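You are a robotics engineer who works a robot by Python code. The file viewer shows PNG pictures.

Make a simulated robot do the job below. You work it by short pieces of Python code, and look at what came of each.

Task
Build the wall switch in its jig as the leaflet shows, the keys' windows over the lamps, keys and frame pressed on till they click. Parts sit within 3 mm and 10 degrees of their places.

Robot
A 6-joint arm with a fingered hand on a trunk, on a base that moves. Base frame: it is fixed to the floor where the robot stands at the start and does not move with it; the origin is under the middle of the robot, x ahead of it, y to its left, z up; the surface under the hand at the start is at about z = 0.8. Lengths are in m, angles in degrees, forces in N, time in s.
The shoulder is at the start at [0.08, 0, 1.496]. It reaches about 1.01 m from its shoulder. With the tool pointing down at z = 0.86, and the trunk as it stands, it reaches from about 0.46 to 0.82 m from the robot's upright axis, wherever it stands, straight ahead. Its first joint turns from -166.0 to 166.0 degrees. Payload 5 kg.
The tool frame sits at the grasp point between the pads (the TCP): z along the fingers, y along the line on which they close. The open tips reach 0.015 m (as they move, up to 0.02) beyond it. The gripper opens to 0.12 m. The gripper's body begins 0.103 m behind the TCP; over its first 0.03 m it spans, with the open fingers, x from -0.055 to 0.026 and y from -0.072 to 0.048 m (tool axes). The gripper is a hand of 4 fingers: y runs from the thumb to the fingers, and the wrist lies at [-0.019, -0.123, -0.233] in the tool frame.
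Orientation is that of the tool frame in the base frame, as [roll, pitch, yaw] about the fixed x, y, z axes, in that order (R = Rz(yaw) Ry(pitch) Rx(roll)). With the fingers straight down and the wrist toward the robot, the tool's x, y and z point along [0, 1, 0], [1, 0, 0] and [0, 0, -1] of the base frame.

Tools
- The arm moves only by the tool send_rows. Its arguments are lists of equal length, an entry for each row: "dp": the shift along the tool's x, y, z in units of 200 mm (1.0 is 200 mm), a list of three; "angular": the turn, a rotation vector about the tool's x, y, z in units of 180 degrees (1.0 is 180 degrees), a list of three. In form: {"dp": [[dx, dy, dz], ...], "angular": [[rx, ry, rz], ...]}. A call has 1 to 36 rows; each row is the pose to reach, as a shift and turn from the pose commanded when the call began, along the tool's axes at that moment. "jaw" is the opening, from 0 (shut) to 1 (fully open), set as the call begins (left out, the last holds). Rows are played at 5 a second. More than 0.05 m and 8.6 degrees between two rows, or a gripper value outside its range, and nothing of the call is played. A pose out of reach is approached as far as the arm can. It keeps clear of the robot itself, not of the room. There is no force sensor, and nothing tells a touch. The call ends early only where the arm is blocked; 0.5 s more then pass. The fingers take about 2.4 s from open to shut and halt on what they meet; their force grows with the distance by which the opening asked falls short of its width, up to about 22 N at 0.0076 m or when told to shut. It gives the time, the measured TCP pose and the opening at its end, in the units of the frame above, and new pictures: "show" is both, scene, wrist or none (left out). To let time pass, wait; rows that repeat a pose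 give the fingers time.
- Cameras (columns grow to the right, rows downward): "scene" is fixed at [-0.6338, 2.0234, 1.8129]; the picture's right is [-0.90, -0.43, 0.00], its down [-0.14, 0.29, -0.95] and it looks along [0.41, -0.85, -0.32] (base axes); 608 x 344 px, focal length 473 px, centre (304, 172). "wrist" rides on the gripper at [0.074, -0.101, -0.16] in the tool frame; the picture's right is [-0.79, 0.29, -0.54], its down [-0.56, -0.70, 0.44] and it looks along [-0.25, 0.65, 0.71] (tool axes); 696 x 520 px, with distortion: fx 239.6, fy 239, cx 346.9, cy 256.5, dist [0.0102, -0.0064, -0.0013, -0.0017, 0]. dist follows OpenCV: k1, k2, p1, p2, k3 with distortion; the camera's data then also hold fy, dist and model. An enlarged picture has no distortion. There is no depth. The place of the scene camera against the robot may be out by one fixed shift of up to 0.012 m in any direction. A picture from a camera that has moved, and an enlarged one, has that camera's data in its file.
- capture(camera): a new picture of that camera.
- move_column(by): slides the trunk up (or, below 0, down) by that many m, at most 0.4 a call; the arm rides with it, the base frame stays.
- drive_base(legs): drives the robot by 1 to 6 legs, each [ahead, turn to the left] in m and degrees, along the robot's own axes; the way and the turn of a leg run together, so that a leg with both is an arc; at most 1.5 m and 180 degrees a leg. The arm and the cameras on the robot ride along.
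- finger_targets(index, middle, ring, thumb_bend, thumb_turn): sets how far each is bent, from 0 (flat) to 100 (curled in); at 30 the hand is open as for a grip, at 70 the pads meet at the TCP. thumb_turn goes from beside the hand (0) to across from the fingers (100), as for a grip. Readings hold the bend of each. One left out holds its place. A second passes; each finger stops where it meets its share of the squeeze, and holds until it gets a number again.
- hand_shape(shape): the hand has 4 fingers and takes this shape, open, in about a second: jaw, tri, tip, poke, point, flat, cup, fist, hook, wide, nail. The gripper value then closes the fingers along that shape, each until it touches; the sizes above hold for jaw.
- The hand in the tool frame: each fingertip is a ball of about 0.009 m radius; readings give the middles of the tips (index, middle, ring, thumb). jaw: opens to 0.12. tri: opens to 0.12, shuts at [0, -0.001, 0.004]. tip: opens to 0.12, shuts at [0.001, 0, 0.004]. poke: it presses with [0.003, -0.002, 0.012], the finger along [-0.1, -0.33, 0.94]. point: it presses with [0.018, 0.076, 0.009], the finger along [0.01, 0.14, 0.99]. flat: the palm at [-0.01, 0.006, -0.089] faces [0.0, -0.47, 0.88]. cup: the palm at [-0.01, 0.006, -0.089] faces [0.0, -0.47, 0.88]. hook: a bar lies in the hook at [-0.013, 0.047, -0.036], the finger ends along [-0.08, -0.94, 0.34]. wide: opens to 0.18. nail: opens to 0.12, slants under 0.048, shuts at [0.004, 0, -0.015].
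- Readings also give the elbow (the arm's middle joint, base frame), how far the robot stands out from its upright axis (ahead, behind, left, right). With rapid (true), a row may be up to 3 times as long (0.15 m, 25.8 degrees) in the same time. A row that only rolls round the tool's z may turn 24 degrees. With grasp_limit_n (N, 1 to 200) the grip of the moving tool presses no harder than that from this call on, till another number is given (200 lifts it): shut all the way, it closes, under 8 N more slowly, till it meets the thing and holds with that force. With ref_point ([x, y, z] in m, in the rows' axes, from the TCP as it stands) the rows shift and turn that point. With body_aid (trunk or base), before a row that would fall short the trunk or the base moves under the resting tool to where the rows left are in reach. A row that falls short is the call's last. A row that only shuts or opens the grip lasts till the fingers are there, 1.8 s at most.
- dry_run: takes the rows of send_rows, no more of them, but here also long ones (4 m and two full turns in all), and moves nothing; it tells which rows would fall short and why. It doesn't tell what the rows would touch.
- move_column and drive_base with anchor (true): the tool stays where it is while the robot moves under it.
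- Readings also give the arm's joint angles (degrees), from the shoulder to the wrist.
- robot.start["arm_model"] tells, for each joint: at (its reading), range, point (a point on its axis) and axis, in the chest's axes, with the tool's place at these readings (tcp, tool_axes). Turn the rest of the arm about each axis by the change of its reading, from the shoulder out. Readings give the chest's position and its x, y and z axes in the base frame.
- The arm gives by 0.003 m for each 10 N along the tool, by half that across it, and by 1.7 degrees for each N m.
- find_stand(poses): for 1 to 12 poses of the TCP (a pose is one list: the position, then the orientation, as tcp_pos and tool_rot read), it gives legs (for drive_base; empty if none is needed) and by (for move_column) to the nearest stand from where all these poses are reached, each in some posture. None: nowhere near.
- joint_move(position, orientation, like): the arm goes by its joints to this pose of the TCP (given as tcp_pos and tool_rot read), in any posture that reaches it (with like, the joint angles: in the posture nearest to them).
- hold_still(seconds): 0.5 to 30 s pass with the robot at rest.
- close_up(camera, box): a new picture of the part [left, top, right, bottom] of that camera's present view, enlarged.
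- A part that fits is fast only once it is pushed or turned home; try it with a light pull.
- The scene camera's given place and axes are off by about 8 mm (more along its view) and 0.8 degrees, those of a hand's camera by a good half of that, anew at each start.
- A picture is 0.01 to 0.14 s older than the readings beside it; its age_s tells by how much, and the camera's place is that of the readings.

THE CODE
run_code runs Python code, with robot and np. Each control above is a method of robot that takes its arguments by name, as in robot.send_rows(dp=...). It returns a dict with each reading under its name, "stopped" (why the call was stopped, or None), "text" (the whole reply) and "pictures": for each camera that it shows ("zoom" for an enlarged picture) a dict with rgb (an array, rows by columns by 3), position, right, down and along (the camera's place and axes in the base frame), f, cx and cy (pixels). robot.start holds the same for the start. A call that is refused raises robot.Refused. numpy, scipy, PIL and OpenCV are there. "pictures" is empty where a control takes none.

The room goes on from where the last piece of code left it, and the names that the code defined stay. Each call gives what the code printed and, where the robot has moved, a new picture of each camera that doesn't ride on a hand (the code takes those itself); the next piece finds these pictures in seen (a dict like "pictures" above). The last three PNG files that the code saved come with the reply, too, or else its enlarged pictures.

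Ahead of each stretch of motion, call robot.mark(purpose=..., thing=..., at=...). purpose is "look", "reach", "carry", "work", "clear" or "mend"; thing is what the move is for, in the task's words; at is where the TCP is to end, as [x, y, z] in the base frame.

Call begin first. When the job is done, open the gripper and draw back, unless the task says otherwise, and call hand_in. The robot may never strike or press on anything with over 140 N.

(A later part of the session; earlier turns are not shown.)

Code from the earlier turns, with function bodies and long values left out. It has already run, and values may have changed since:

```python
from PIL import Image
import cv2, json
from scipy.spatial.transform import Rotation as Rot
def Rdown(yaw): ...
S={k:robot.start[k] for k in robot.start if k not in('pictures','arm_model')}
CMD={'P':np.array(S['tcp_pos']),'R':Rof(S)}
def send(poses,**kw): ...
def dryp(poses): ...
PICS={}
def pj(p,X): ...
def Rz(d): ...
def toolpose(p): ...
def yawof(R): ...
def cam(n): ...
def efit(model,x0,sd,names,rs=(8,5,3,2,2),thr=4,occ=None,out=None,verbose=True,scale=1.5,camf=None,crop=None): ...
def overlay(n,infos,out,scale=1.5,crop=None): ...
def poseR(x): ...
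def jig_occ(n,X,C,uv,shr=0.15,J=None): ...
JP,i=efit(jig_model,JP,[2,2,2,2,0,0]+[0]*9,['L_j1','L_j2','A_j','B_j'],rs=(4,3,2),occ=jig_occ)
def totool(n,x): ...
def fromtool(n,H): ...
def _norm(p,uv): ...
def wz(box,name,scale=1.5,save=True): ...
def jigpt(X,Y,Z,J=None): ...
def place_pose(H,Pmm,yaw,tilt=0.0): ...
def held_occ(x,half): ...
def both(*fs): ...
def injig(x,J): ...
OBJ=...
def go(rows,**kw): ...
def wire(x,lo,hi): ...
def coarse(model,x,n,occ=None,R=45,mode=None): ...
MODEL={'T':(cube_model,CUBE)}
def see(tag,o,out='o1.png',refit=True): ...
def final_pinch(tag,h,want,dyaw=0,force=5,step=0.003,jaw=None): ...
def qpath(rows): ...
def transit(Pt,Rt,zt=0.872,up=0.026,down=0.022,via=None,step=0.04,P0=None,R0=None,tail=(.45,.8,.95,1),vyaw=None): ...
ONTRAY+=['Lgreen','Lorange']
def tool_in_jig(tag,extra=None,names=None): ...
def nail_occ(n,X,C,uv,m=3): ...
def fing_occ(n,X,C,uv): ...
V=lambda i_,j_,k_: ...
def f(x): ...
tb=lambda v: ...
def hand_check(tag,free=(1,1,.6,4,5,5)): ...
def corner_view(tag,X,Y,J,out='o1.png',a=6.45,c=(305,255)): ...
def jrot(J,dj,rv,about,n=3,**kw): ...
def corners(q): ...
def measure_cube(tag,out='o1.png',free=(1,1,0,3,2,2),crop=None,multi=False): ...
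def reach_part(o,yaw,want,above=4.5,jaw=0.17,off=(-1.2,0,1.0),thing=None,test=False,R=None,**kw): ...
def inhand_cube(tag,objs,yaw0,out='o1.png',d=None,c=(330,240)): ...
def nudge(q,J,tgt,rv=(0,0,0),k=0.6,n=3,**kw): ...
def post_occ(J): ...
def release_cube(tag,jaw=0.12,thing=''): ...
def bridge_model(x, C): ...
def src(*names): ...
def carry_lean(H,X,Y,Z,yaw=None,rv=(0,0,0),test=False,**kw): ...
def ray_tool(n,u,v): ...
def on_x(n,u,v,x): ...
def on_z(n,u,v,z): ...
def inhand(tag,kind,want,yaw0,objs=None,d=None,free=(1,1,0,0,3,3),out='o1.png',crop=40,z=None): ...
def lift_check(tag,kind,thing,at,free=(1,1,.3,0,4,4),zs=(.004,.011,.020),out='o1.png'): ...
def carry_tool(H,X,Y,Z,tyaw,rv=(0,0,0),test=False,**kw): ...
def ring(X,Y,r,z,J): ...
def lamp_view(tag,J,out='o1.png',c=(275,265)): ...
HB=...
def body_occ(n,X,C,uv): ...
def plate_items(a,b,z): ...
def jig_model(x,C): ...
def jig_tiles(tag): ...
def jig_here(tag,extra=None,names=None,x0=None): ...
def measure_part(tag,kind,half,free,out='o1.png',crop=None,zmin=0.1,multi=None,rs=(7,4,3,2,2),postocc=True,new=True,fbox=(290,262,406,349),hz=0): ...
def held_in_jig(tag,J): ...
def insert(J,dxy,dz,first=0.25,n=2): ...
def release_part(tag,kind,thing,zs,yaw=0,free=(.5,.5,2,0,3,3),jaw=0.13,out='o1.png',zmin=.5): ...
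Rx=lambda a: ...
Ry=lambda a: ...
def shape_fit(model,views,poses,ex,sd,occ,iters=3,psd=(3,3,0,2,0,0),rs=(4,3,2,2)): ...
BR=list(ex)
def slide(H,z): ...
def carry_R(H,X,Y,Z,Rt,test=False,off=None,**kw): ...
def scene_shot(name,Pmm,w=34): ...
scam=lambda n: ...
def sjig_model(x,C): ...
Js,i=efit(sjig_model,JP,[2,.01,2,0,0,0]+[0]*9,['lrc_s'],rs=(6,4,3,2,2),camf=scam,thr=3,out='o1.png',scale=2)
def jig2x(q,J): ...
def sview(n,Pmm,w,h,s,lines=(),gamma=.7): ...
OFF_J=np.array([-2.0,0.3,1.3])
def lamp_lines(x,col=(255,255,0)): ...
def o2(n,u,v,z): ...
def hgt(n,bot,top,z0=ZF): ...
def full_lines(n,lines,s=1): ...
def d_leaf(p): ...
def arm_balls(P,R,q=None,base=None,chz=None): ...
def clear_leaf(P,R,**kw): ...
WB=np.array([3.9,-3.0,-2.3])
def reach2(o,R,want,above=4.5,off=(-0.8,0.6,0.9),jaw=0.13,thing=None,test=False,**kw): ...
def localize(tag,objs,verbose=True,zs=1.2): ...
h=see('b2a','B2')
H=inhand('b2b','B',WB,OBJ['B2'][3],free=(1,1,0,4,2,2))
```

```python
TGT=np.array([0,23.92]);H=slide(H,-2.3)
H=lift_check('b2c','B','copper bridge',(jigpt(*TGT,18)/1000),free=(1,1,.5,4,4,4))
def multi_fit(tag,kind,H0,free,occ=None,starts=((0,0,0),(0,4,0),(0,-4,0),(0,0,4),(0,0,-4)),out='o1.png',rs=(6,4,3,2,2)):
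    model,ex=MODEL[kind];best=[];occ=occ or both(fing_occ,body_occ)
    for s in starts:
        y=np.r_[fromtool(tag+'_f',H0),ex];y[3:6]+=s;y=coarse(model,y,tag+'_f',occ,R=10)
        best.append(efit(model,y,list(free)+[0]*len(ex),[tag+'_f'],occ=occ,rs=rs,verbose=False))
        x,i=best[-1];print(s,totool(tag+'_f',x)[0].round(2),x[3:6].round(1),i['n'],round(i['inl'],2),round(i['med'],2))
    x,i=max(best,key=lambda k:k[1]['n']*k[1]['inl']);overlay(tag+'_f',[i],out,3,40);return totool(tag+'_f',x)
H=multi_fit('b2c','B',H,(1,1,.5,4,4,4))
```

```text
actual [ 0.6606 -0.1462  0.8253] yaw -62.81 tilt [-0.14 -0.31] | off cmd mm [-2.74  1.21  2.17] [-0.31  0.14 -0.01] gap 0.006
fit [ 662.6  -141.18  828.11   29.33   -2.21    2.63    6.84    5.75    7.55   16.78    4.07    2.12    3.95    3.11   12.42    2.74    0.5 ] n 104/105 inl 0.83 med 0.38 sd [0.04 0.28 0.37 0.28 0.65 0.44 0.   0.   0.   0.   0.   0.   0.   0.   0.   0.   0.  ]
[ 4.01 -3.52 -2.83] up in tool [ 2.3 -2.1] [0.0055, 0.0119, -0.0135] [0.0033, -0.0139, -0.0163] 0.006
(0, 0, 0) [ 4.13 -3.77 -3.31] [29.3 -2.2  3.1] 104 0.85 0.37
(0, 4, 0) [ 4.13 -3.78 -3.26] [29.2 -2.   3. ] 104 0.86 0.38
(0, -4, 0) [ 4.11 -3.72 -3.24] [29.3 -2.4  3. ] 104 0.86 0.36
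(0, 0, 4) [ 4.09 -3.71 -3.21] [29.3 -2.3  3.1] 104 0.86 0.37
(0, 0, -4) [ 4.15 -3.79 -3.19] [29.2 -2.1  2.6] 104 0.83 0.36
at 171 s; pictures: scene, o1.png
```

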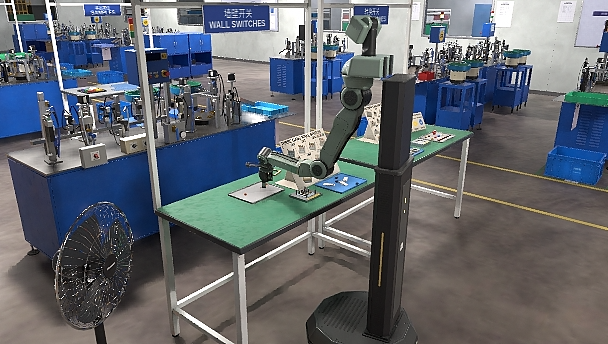

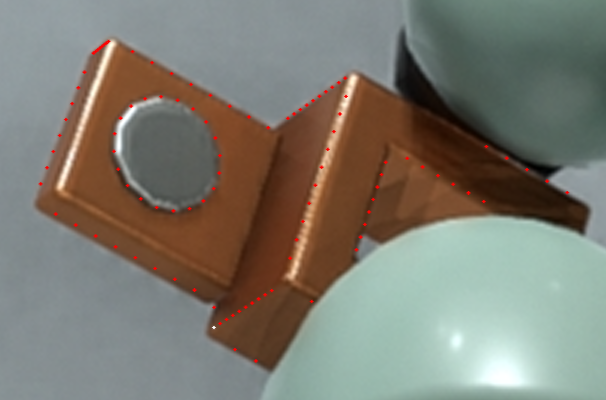

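```python
H=slide(H,-2.8)
def place_R(H,yaw,tilt=0.0): return place_pose(H,np.zeros(3),yaw,tilt)[1]
def carry2(H,X,Y,Z,Rt,test=False,off=None,**kw):
    Rt=Rz(-.15)@Rt;Pt=(jigpt(X,Y,Z)-Rt@H[0])/1000
    kw.setdefault('tail',(.45,.8,.95,1));kw.setdefault('down',.008);kw.setdefault('up',0)
    rows=transit(Pt-(OFF_J if off is None else np.array(off))/1000,Rt,**kw);cl=[clear_leaf(a,b)[0] for a,b in rows];print('leaflet clearance',min(cl),'rows',len(rows))
    if test: print(np.c_[[a for a,b in rows],[yawof(b) for a,b in rows],qpath(rows),cl].round(3));print(dryp(rows));return
    assert min(cl)>12
    return go(rows)
OFF_J=np.array([-1.8,0.0,1.0])
r=carry2(H,*TGT,27,place_R(H,JP[3],.5),zt=(.84,.853))
q,J,xc=measure_part('b2d','B',(17,6,4),(1,1,.3,3,3,3),out='o2.png')
def box_lines(x,lo,hi,col=(255,255,0)): return [(l,col) for l,c in wire(x,lo,hi)]
def bridge_lines(x): return box_lines(x,[-6.84,-5.75,0],[6.84,5.75,7.55])+box_lines(x,[-16.78,-4.07,0],[16.78,4.07,2.12])
JS=JP.copy();JS[:3]=Js[:3]+[0.4,0,0.55]
def scene_cmp(tag,xc,J,lines,dzs=(-1,0,1),w=130,h=90,s=4,out='o1.png'):
    h0=totool(tag+'_f',xc);q0=injig(xc,J);scene_shot(tag+'_s',jigpt(*q0[:3]),w=26 if w<200 else 40);ims=[]
    for dz in dzs:
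        qq=injig(np.r_[fromtool(tag+'_f',slide(h0,h0[0][2]+dz)),0],J);print(dz,qq.round(2))
        ims.append(sview(tag+'_s',jigpt(*(q0[:3]+[0,0,2]),JS),w,h,s,lines(jig2x(qq,JS))))
    ims.append(sview(tag+'_s',jigpt(*(q0[:3]+[0,0,2]),JS),w,h,s,box_lines(jig2x(np.array([*TGT,0,0,0,0.]),JS),[-3.46,-2.47,0],[3.46,2.47,24],(0,255,255))))
    Image.fromarray(np.vstack([np.hstack(ims[:2]),np.hstack(ims[2:])])).save(out)
scene_cmp('b2d',xc,J,bridge_lines,s=5)
```

```text
leaflet clearance 34.0 rows 11
actual [ 0.418  -0.1639  0.8426] yaw -107.14 tilt [1.43 0.15] | off cmd mm [-0.85  1.39  1.95] [-0.36  0.1  -0.34] gap 0.006
part inl 0.82 n 98, jig inl 0.81 n 308 in hand [ 3.75 -3.4  -2.96] [0.0055, 0.0119, -0.0135] [0.0033, -0.0139, -0.0163] 
PART IN JIG [ 0.42 24.14 28.71  0.74 -0.14  4.92] up(deg) [4.9 0.2] sd [0.14 0.15 0.27 0.29 0.7  0.4 ] jig sd [0.03 0.05 0.1 ] tool seen - cmd [-1.15  0.18  2.55]
-1 [ 0.85 24.73 29.73  0.74 -0.14  4.92]
0 [ 0.42 24.14 28.71  0.74 -0.14  4.92]
1 [-0.02 23.56 27.69  0.74 -0.14  4.92]
at 173 s; pictures: scene, o2.png, o1.png
```

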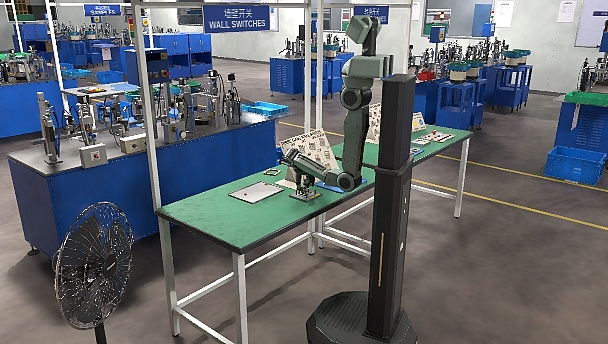

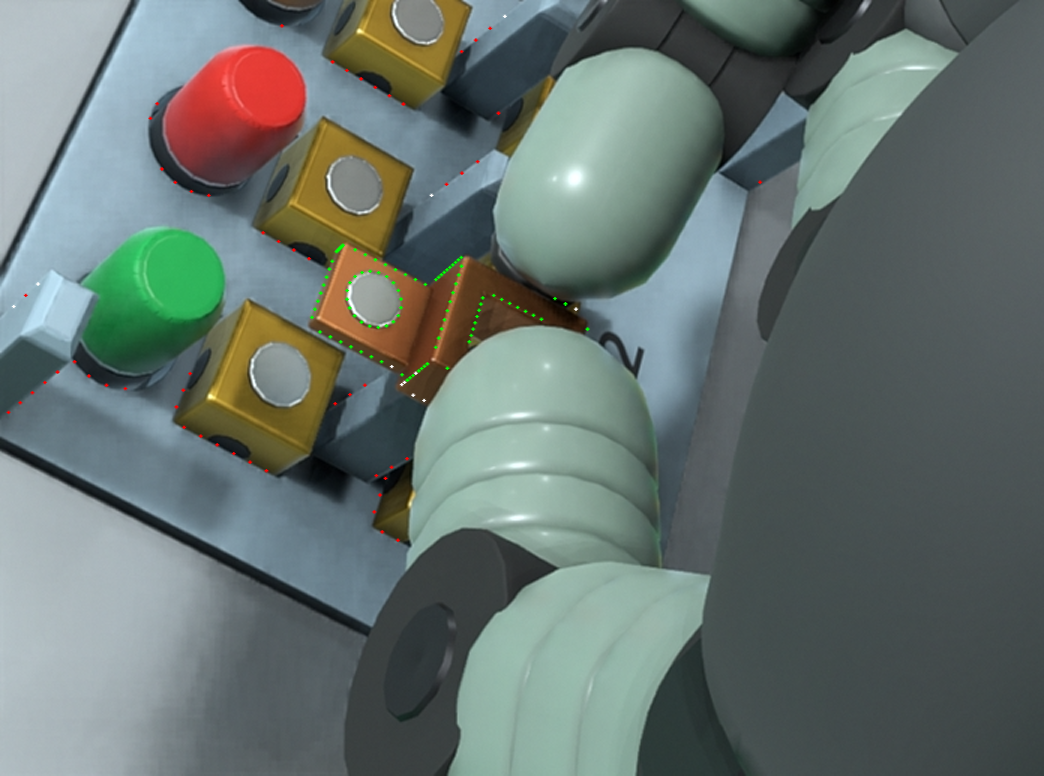

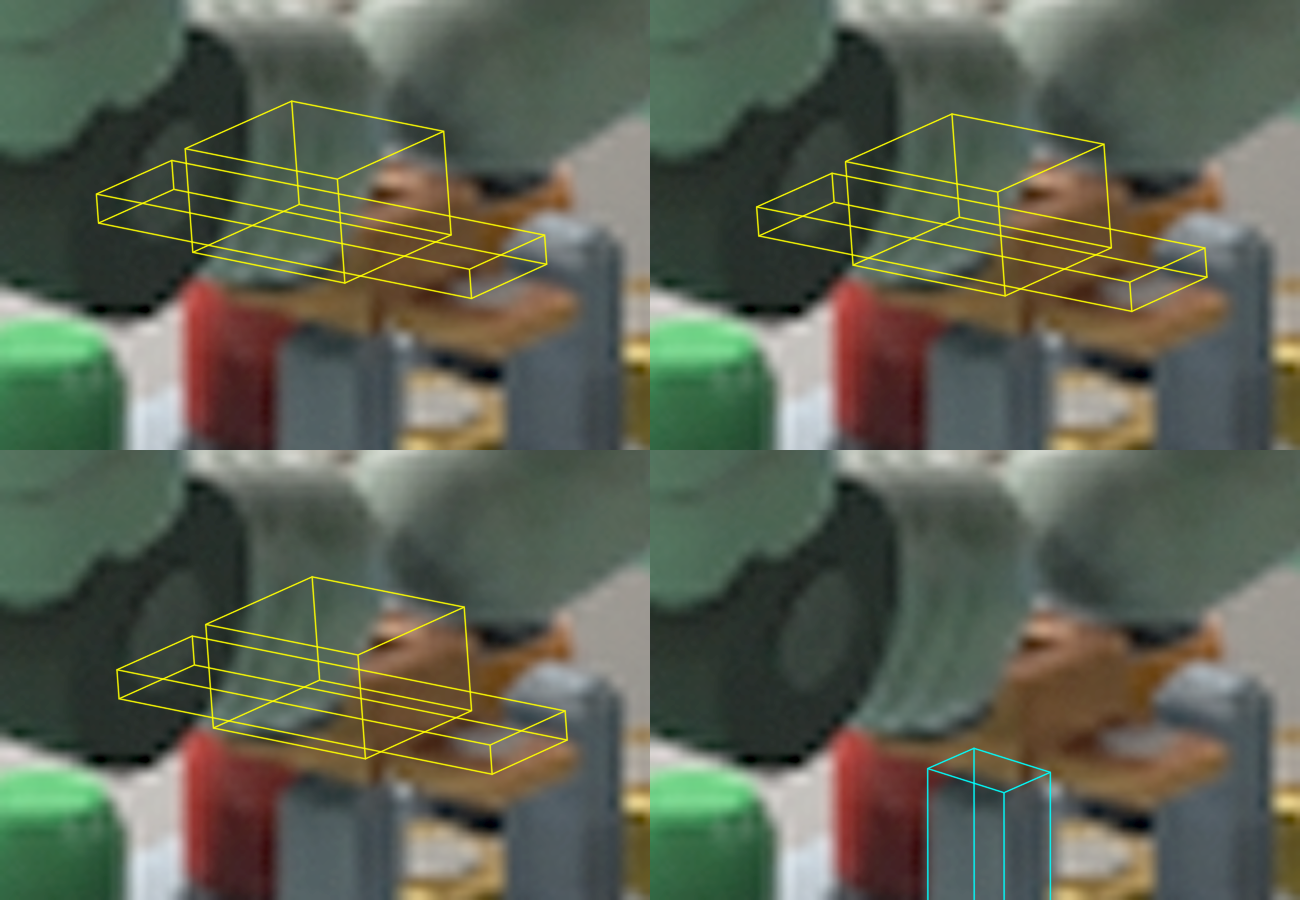

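```python
def jl(lo,hi,col): return box_lines(jig2x(np.zeros(6),JS),lo,hi,col)
L=[]
for Y in(-23.92,0,23.92):
    L+=jl([-3.46,Y-2.47,0],[3.46,Y+2.47,22],(0,255,255))[1:2]+jl([-2.46,Y-1.47,0],[2.46,Y+1.47,24],(255,0,255))[1:2]
    for X in(-12,12): L+=jl([X-5.86,Y-5.86,0],[X+5.86,Y+5.86,6.5],(255,0,0))[1:2]
for sx in(-1,1):
    for sy in(-1,1): L+=jl([sx*34.85,sy*33.25,0],[sx*39.85,sy*39.85,21.2],(0,255,255))[:2]
Image.fromarray(sview('b2d_s',jigpt(0,10,12,JS),340,200,4,L)).save('o1.png')
overlay('b2d_j',[IJ],'a1.png',1);overlay('b2d_j2',[IJ],'a2.png',1);overlay('b2d_j3',[IJ],'a3.png',1);overlay('b2d_f',[IJ],'o.png',1)
Image.fromarray(np.vstack([np.hstack([np.array(Image.open('a1.png')),np.array(Image.open('a2.png'))]),np.hstack([np.array(Image.open('a3.png')),np.array(Image.open('o.png'))])])).save('o2.png');print(J[:6]);Image.open('o1.png').save('o3.png')
```

```text
[ 415.8918 -185.2282  817.1102  -14.6817   -0.4561    0.024 ]
at 173 s; pictures: o.png, o2.png, o3.png
```

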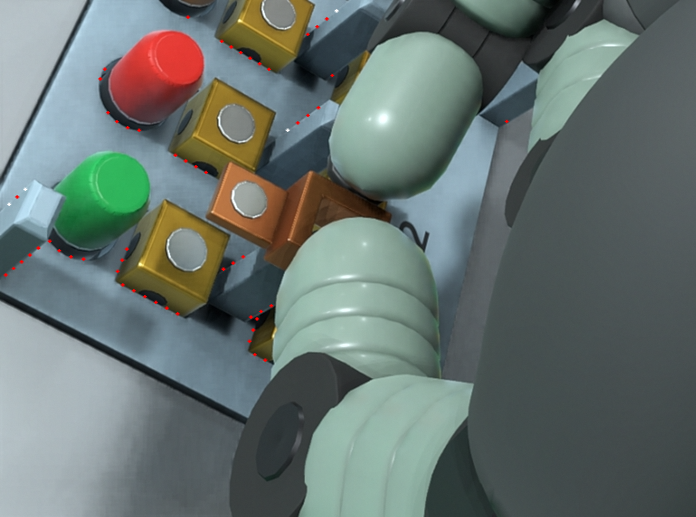

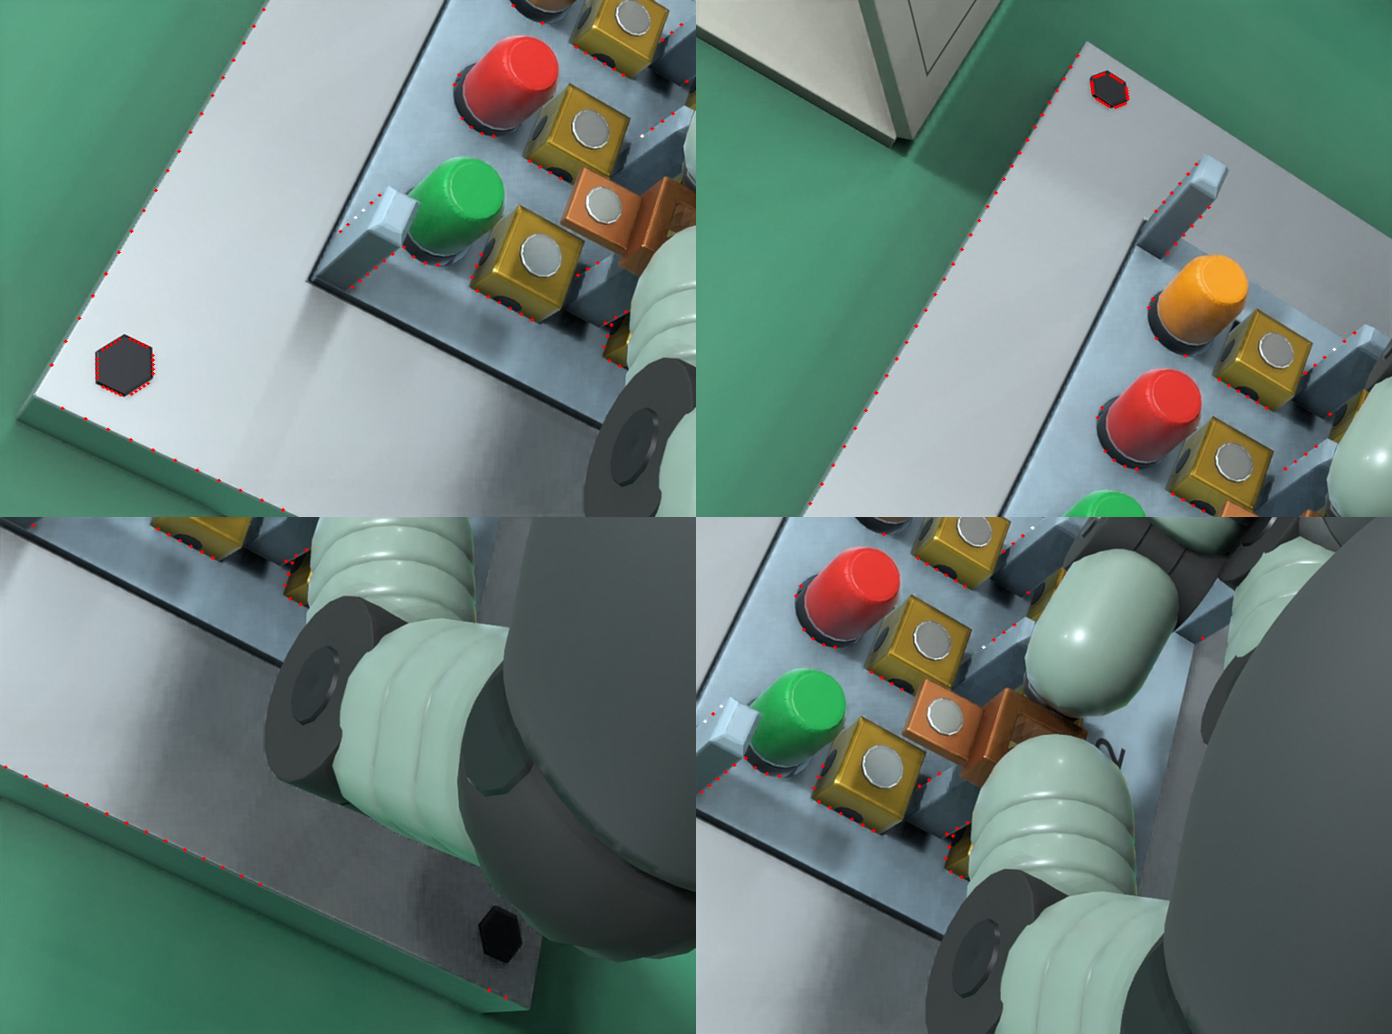

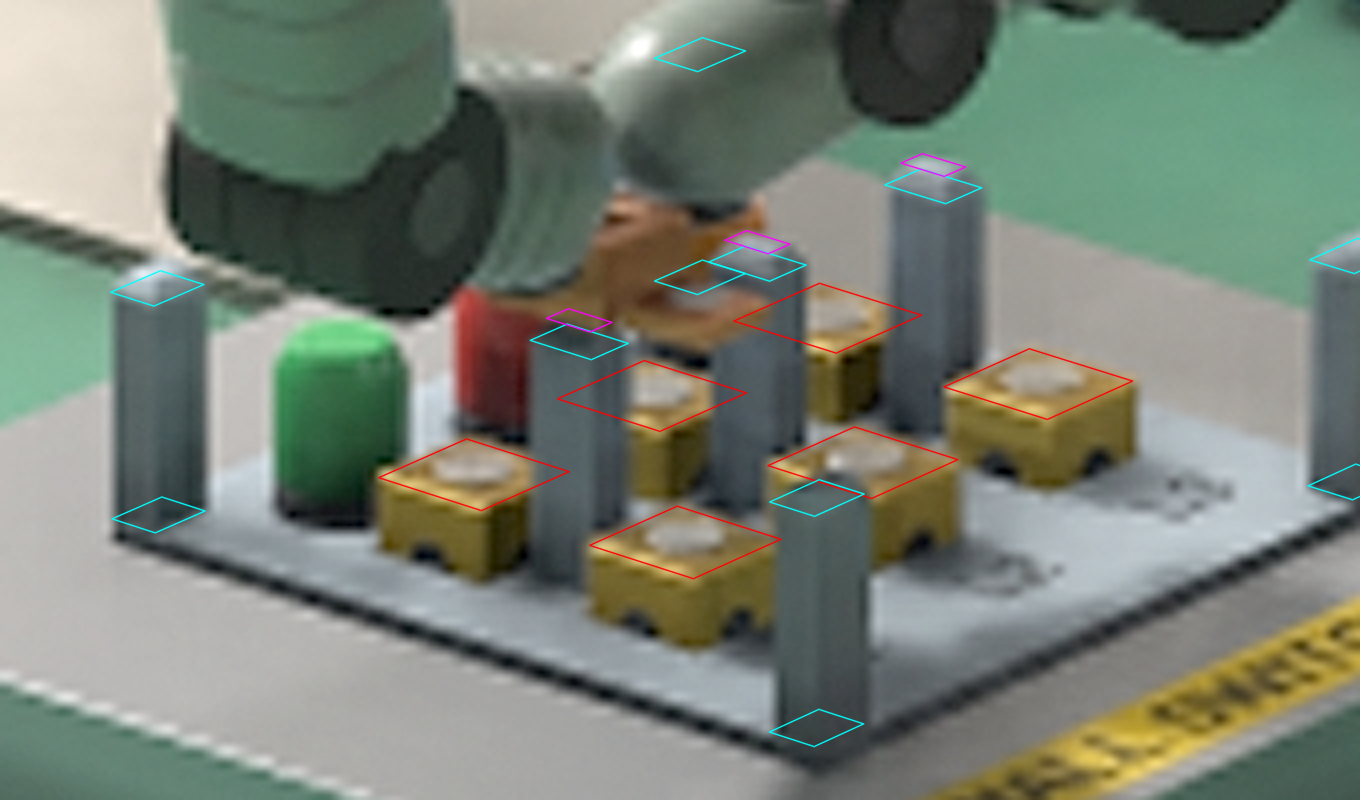

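```python
JS[0]-=0.15
Hh=slide(totool('b2d_f',xc),-0.4)
x2,i2=efit(bridge_model,np.r_[fromtool('b2d_f',Hh),BR],[1,1,.01,3,3,3]+[0]*len(BR),['b2d_f'],occ=both(fing_occ,body_occ),rs=(5,3,2,2),out='o2.png',scale=3,crop=30)
scene_cmp('b2d',x2,J,bridge_lines,dzs=(-.6,0,.6),s=5)
```

```text
fit [ 420.95 -163.19  843.03  -13.59   -1.72    5.52    6.84    5.75    7.55   16.78    4.07    2.12    3.95    3.11   12.42    2.74    0.5 ] n 95/105 inl 0.80 med 0.46 sd [0.07 0.07 0.01 0.28 0.73 0.41 0.   0.   0.   0.   0.   0.   0.   0.   0.   0.   0.  ]
-0.6 [-0.44 22.75 26.71  1.11 -1.27  5.49]
0 [-0.7  22.4  26.1   1.11 -1.27  5.49]
0.6 [-0.96 22.05 25.49  1.11 -1.27  5.49]
at 173 s; pictures: o2.png, o1.png
```

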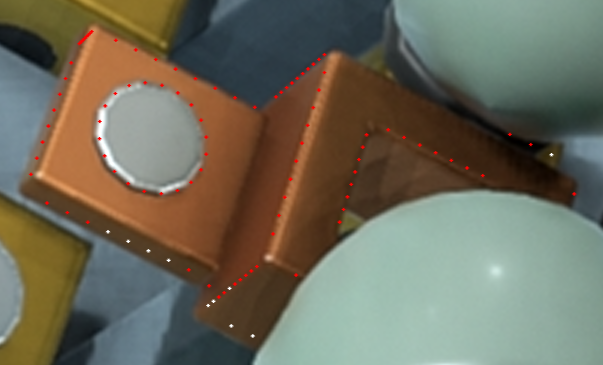

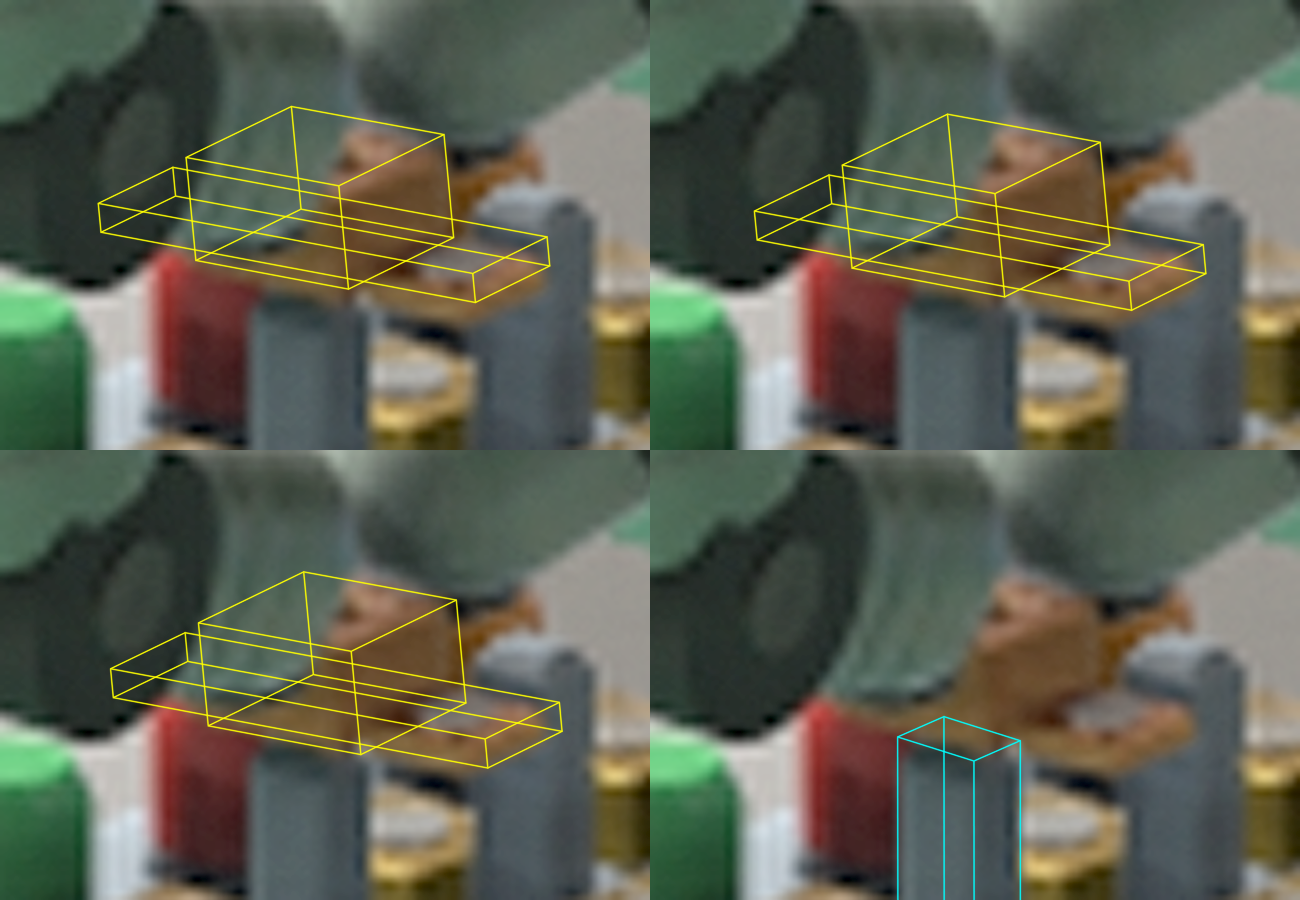

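```python
_fo=fing_occ
def fing_occ(n,X,C,uv):
    p=PICS[n];nn=_norm(p,uv)*239.4+[346.9,256.5];return _fo(n,X,C,uv)&((nn[:,1]<356)|(np.array(p.get('ft',S['fingertips']))[3][2]>=-.008))
def jig_try(tag,tl,extra=None):
    oc=both(jig_occ,fing_occ,body_occ,*([extra] if extra else []));names=[tag+s for s in('_j','_j2','_j3','_f') if tag+s in PICS]
    J,ij=efit(jig_model,JP,[2,2,1.5,.5,tl,tl]+[0]*9,names,rs=(14,9,5,3,2,2),occ=oc,verbose=False);Pt,Rt=toolpose(PICS[tag]);tj=poseR(J).T@(Pt*1000-J[:3])
    print(tag,tl,J[:6].round(2),'tool in jig',tj.round(2),ij['n'],round(ij['inl'],2),'reading',(poseR(JP).T@(PICS[tag]['P']*1000-JP[:3])).round(2));return J,ij
for tag in('b2d','loe','lrc','lgg'):
    for tl in(.25,.03): jig_try(tag,tl)
```

```text
b2d 0.25 [ 415.94 -185.07  817.44  -14.69   -0.17    0.16] tool in jig [-3.48 20.92 25.16] 358 0.84 reading [-3.43 22.2  25.01]
b2d 0.03 [ 415.97 -185.03  817.45  -14.68   -0.01    0.01] tool in jig [-3.43 20.95 25.1 ] 368 0.82 reading [-3.43 22.2  25.01]
loe 0.25 [ 416.21 -185.65  816.84  -14.57   -0.06   -0.14] tool in jig [ 21.69 -26.34  12.45] 302 0.78 reading [ 22.03 -25.6   11.83]
loe 0.03 [ 416.2  -185.65  816.85  -14.58   -0.04   -0.05] tool in jig [ 21.68 -26.33  12.49] 301 0.75 reading [ 22.03 -25.6   11.83]
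lrc 0.25 [ 417.05 -185.38  816.76  -14.66   -0.14    0.27] tool in jig [21.7  -3.86 12.13] 284 0.77 reading [22.86 -2.66 11.25]
lrc 0.03 [ 417.11 -185.37  816.78  -14.64   -0.01    0.02] tool in jig [21.7  -3.85 12.02] 285 0.74 reading [22.86 -2.66 11.25]
lgg 0.25 [ 416.23 -185.41  817.93  -14.72   -0.06    0.38] tool in jig [24.7  19.41  9.54] 267 0.84 reading [25.12 20.33  9.74]
lgg 0.03 [ 416.18 -185.39  817.87  -14.6     0.01    0.04] tool in jig [24.86 19.36  9.44] 267 0.72 reading [25.12 20.33  9.74]
at 173 s; pictures: none, as the robot has not moved
```

```python
J,_=jig_here('b2d',held_occ(x2,(17,6,4)))
H=slide(totool('b2d_f',x2),-1.5);print(held_in_jig('b2d',J).round(2))
r=jrot(J,[0.5,0.9,-0.7],(0,-3,-0.7),H[0],n=3)
q,J,xc=measure_part('b2e','B',(17,6,4),(1,1,.02,3,3,3),out='o2.png')
scene_cmp('b2e',xc,J,bridge_lines,dzs=(-.6,0,.6),s=5)
```

```text
[-0.3  23.02 26.78  1.1  -1.55  5.35]
actual [ 0.4191 -0.1631  0.8402] yaw -107.31 tilt [ 4.46 -0.5 ] | off cmd mm [-0.46  1.4   0.48] [-0.24 -0.03  0.13] gap 0.0052
part inl 0.83 n 109, jig inl 0.82 n 348 in hand [ 3.44 -3.27 -1.46] [0.0051, 0.0109, -0.0154] [0.0023, -0.0146, -0.0161] 
PART IN JIG [ 0.51 25.28 26.34  3.47 -4.28  0.6 ] up(deg) [0.3 4.3] sd [0.06 0.08 0.02 0.26 0.8  0.41] jig sd [0.02 0.04 0.09] tool seen - cmd [-1.18  0.52  2.36]
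-0.6 [ 0.74 25.63 26.96  3.47 -4.28  0.6 ]
0 [ 0.51 25.28 26.34  3.47 -4.28  0.6 ]
0.6 [ 0.28 24.94 25.71  3.47 -4.28  0.6 ]
at 174 s; pictures: scene, o2.png, o1.png
```

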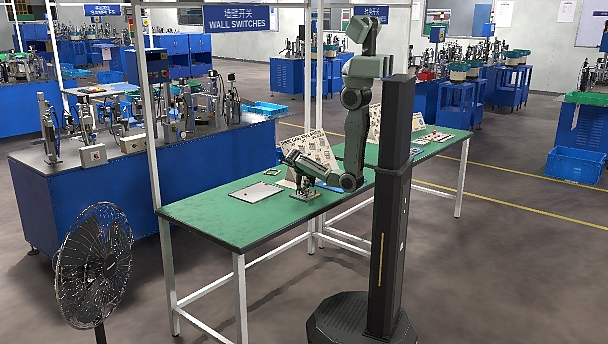

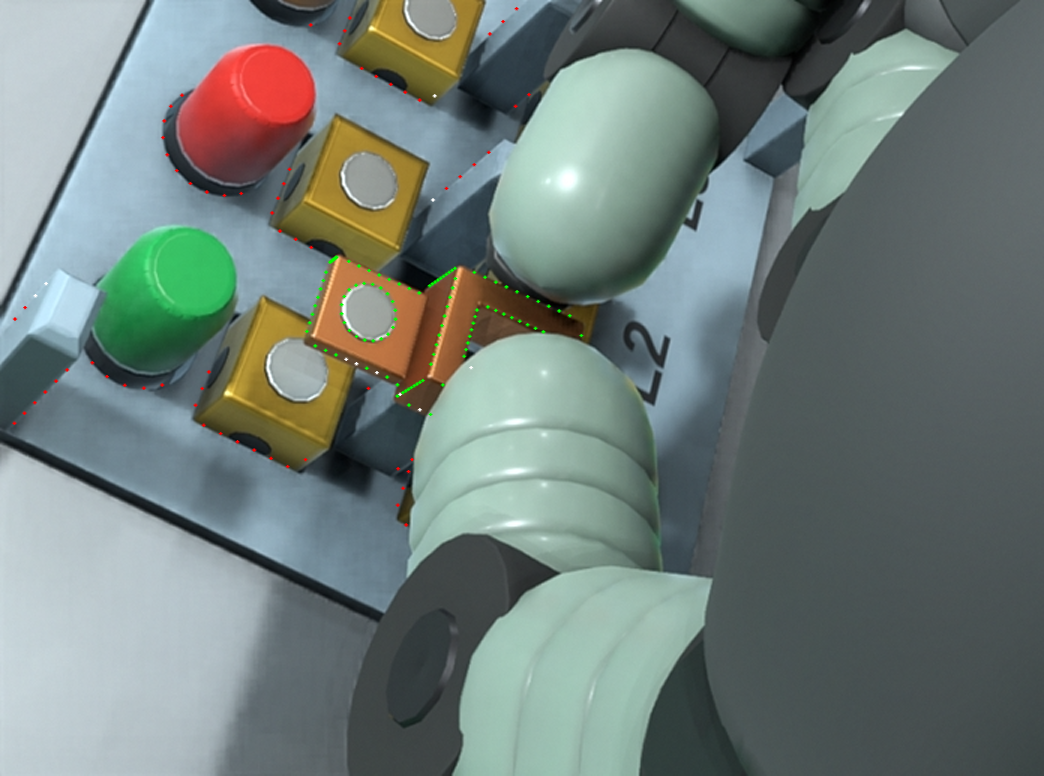

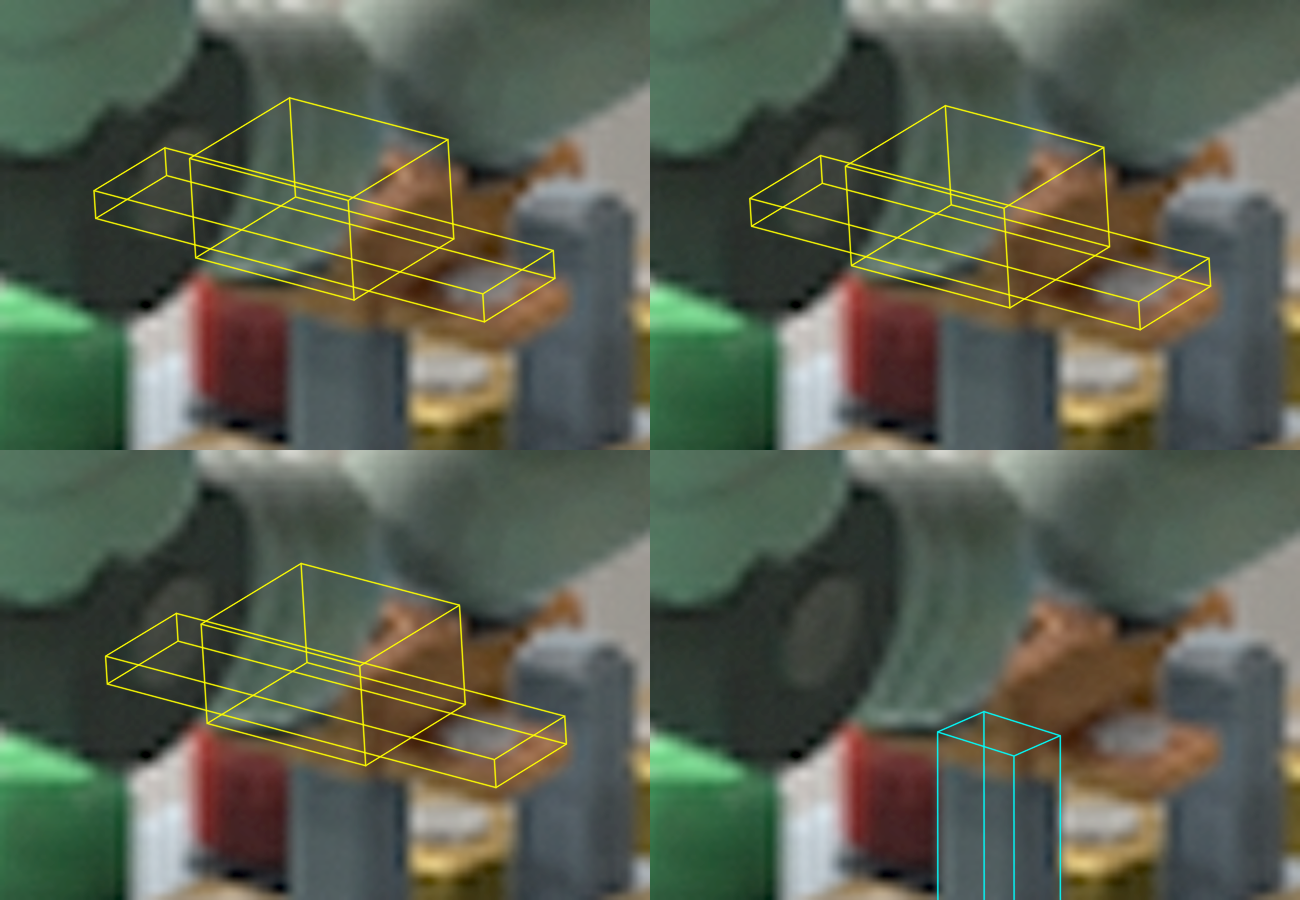

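```python
H=slide(totool('b2e_f',xc),-0.6)
def insert2(J,dxy,dz,rv=(0,0,0),first=0.25,n=2):
    Rd=Rot.from_rotvec(poseR(J)@np.radians(rv)).as_matrix();R=Rd@CMD['R'];P0=CMD['P']+(CMD['R']@H[0]-R@H[0])/1000+poseR(J)@np.array([dxy[0],dxy[1],0])/1000
    return send([(P0+[0,0,-first/1000],R)]+[(P0+[0,0,-(first+(dz-first)*k/n)/1000],R) for k in range(1,n+1)])
r=insert2(J,(-0.1,-0.55),3.5,rv=(1.5,0,-2.3),first=.2,n=3)
q,J,xc=measure_part('b2f','B',(17,6,4),(1,1,.02,3,3,3),out='o2.png',postocc=False)
scene_cmp('b2f',xc,J,bridge_lines,dzs=(-.6,0,.6),s=5)
```

```text
actual [ 0.4175 -0.1646  0.8374] yaw -109.59 tilt [4.64 0.71] | off cmd mm [-1.83  0.25  1.2 ] [-0.29  0.19  0.16] gap 0.0053
part inl 0.77 n 107, jig inl 0.83 n 304 in hand [ 3.22 -2.45 -0.6 ] [0.0051, 0.0109, -0.0154] [0.0023, -0.0146, -0.0161] 
PART IN JIG [-0.3  24.02 23.09  1.58 -4.62 -0.35] up(deg) [-0.5  4.6] sd [0.08 0.09 0.02 0.3  0.92 0.45] jig sd [0.02 0.04 0.1 ] tool seen - cmd [-1.66  0.72  3.52]
-0.6 [-0.06 24.34 23.72  1.58 -4.62 -0.35]
0 [-0.3  24.02 23.09  1.58 -4.62 -0.35]
0.6 [-0.55 23.7  22.45  1.58 -4.62 -0.35]
at 175 s; pictures: scene, o2.png, o1.png
```

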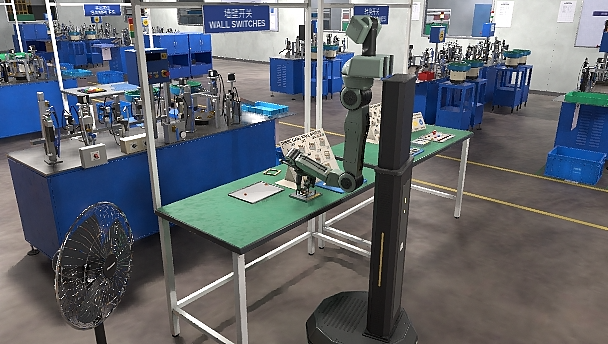

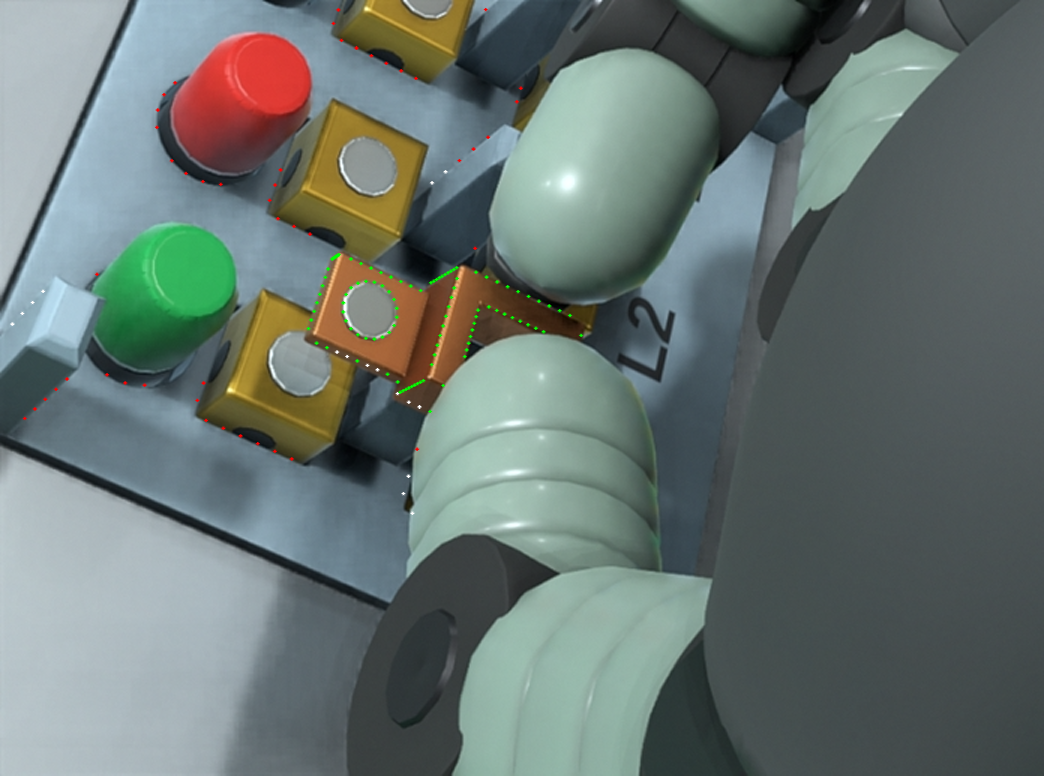

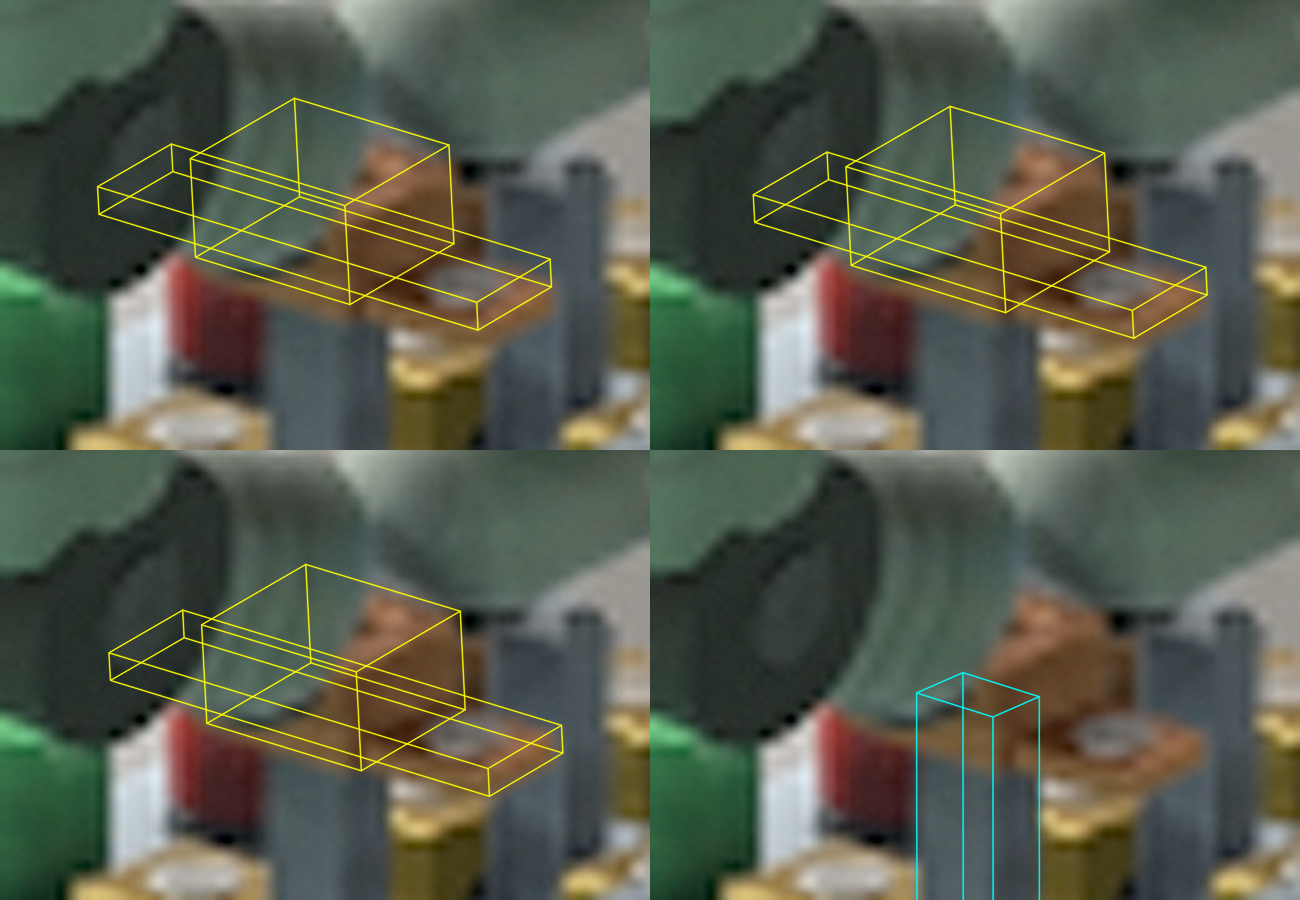

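```python
H=totool('b2f_f',xc)
r=insert2(J,(0.2,-0.05),4.2,first=1.4,n=2)
q,J,xc=measure_part('b2g','B',(17,6,4),(1,1,.02,3,3,3),out='o2.png',postocc=False)
scene_cmp('b2g',xc,J,bridge_lines,dzs=(-.6,0,.6),s=4)
```

```text
actual [ 0.418  -0.1637  0.8328] yaw -109.54 tilt [4.64 0.86] | off cmd mm [-1.46  1.3   0.83] [-0.14  0.19  0.21] gap 0.0053
part inl 0.82 n 104, jig inl 0.85 n 295 in hand [ 3.37 -2.28 -0.6 ] [0.0051, 0.0109, -0.0154] [0.0023, -0.0146, -0.0161] 
PART IN JIG [-0.33 23.52 18.31  2.37 -6.84 -1.32] up(deg) [-1.6  6.8] sd [0.08 0.09 0.02 0.36 0.86 0.5 ] jig sd [0.02 0.04 0.1 ] tool seen - cmd [-2.08  0.56  2.94]
-0.6 [-0.09 23.84 18.94  2.37 -6.84 -1.32]
0 [-0.33 23.52 18.31  2.37 -6.84 -1.32]
0.6 [-0.58 23.2  17.67  2.37 -6.84 -1.32]
at 176 s; pictures: scene, o2.png, o1.png
```

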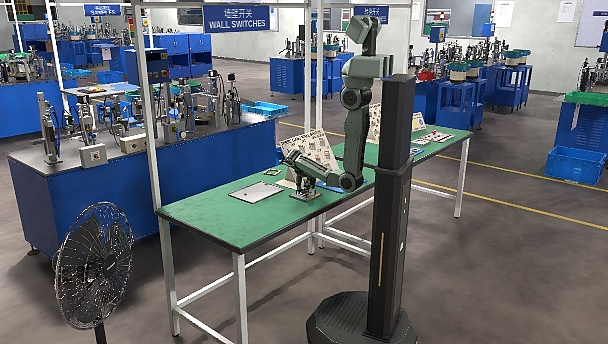

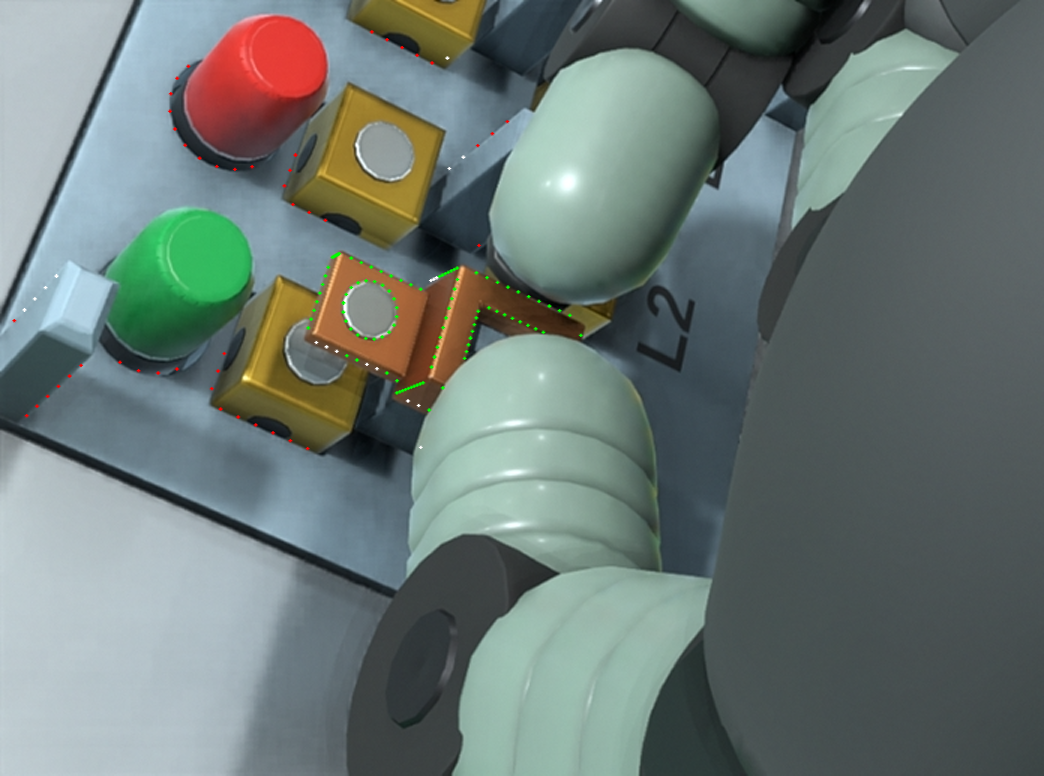

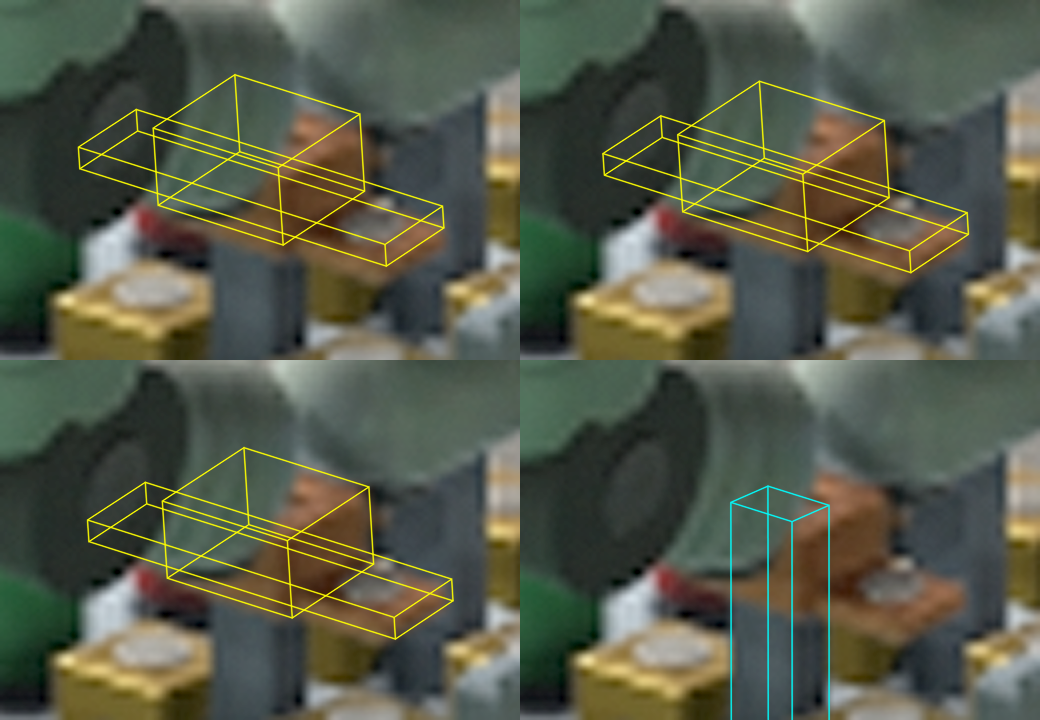

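```python
q=release_part('b2h','B','copper bridge',(7.7,9.5,12),free=(.5,.5,2,3,3,3),zmin=6)
z=scene_shot('b2h_s',jigpt(0,10,10),w=24);Image.fromarray(sview('b2h_s',jigpt(0,10,12),260,170,4)).save('o2.png')
```

```text
actual [ 0.4172 -0.1629  0.834 ] yaw -109.59 tilt [4.67 0.85] | off cmd mm [-2.33  2.07  1.98] [-0.15  0.16  0.16] gap 0.0165
seated: [ 0.43 24.52  8.15  0.31  0.74 -0.18] n 119 inl 0.82 jig inl 0.72
at 177 s; pictures: scene, o1.png, o2.png
```

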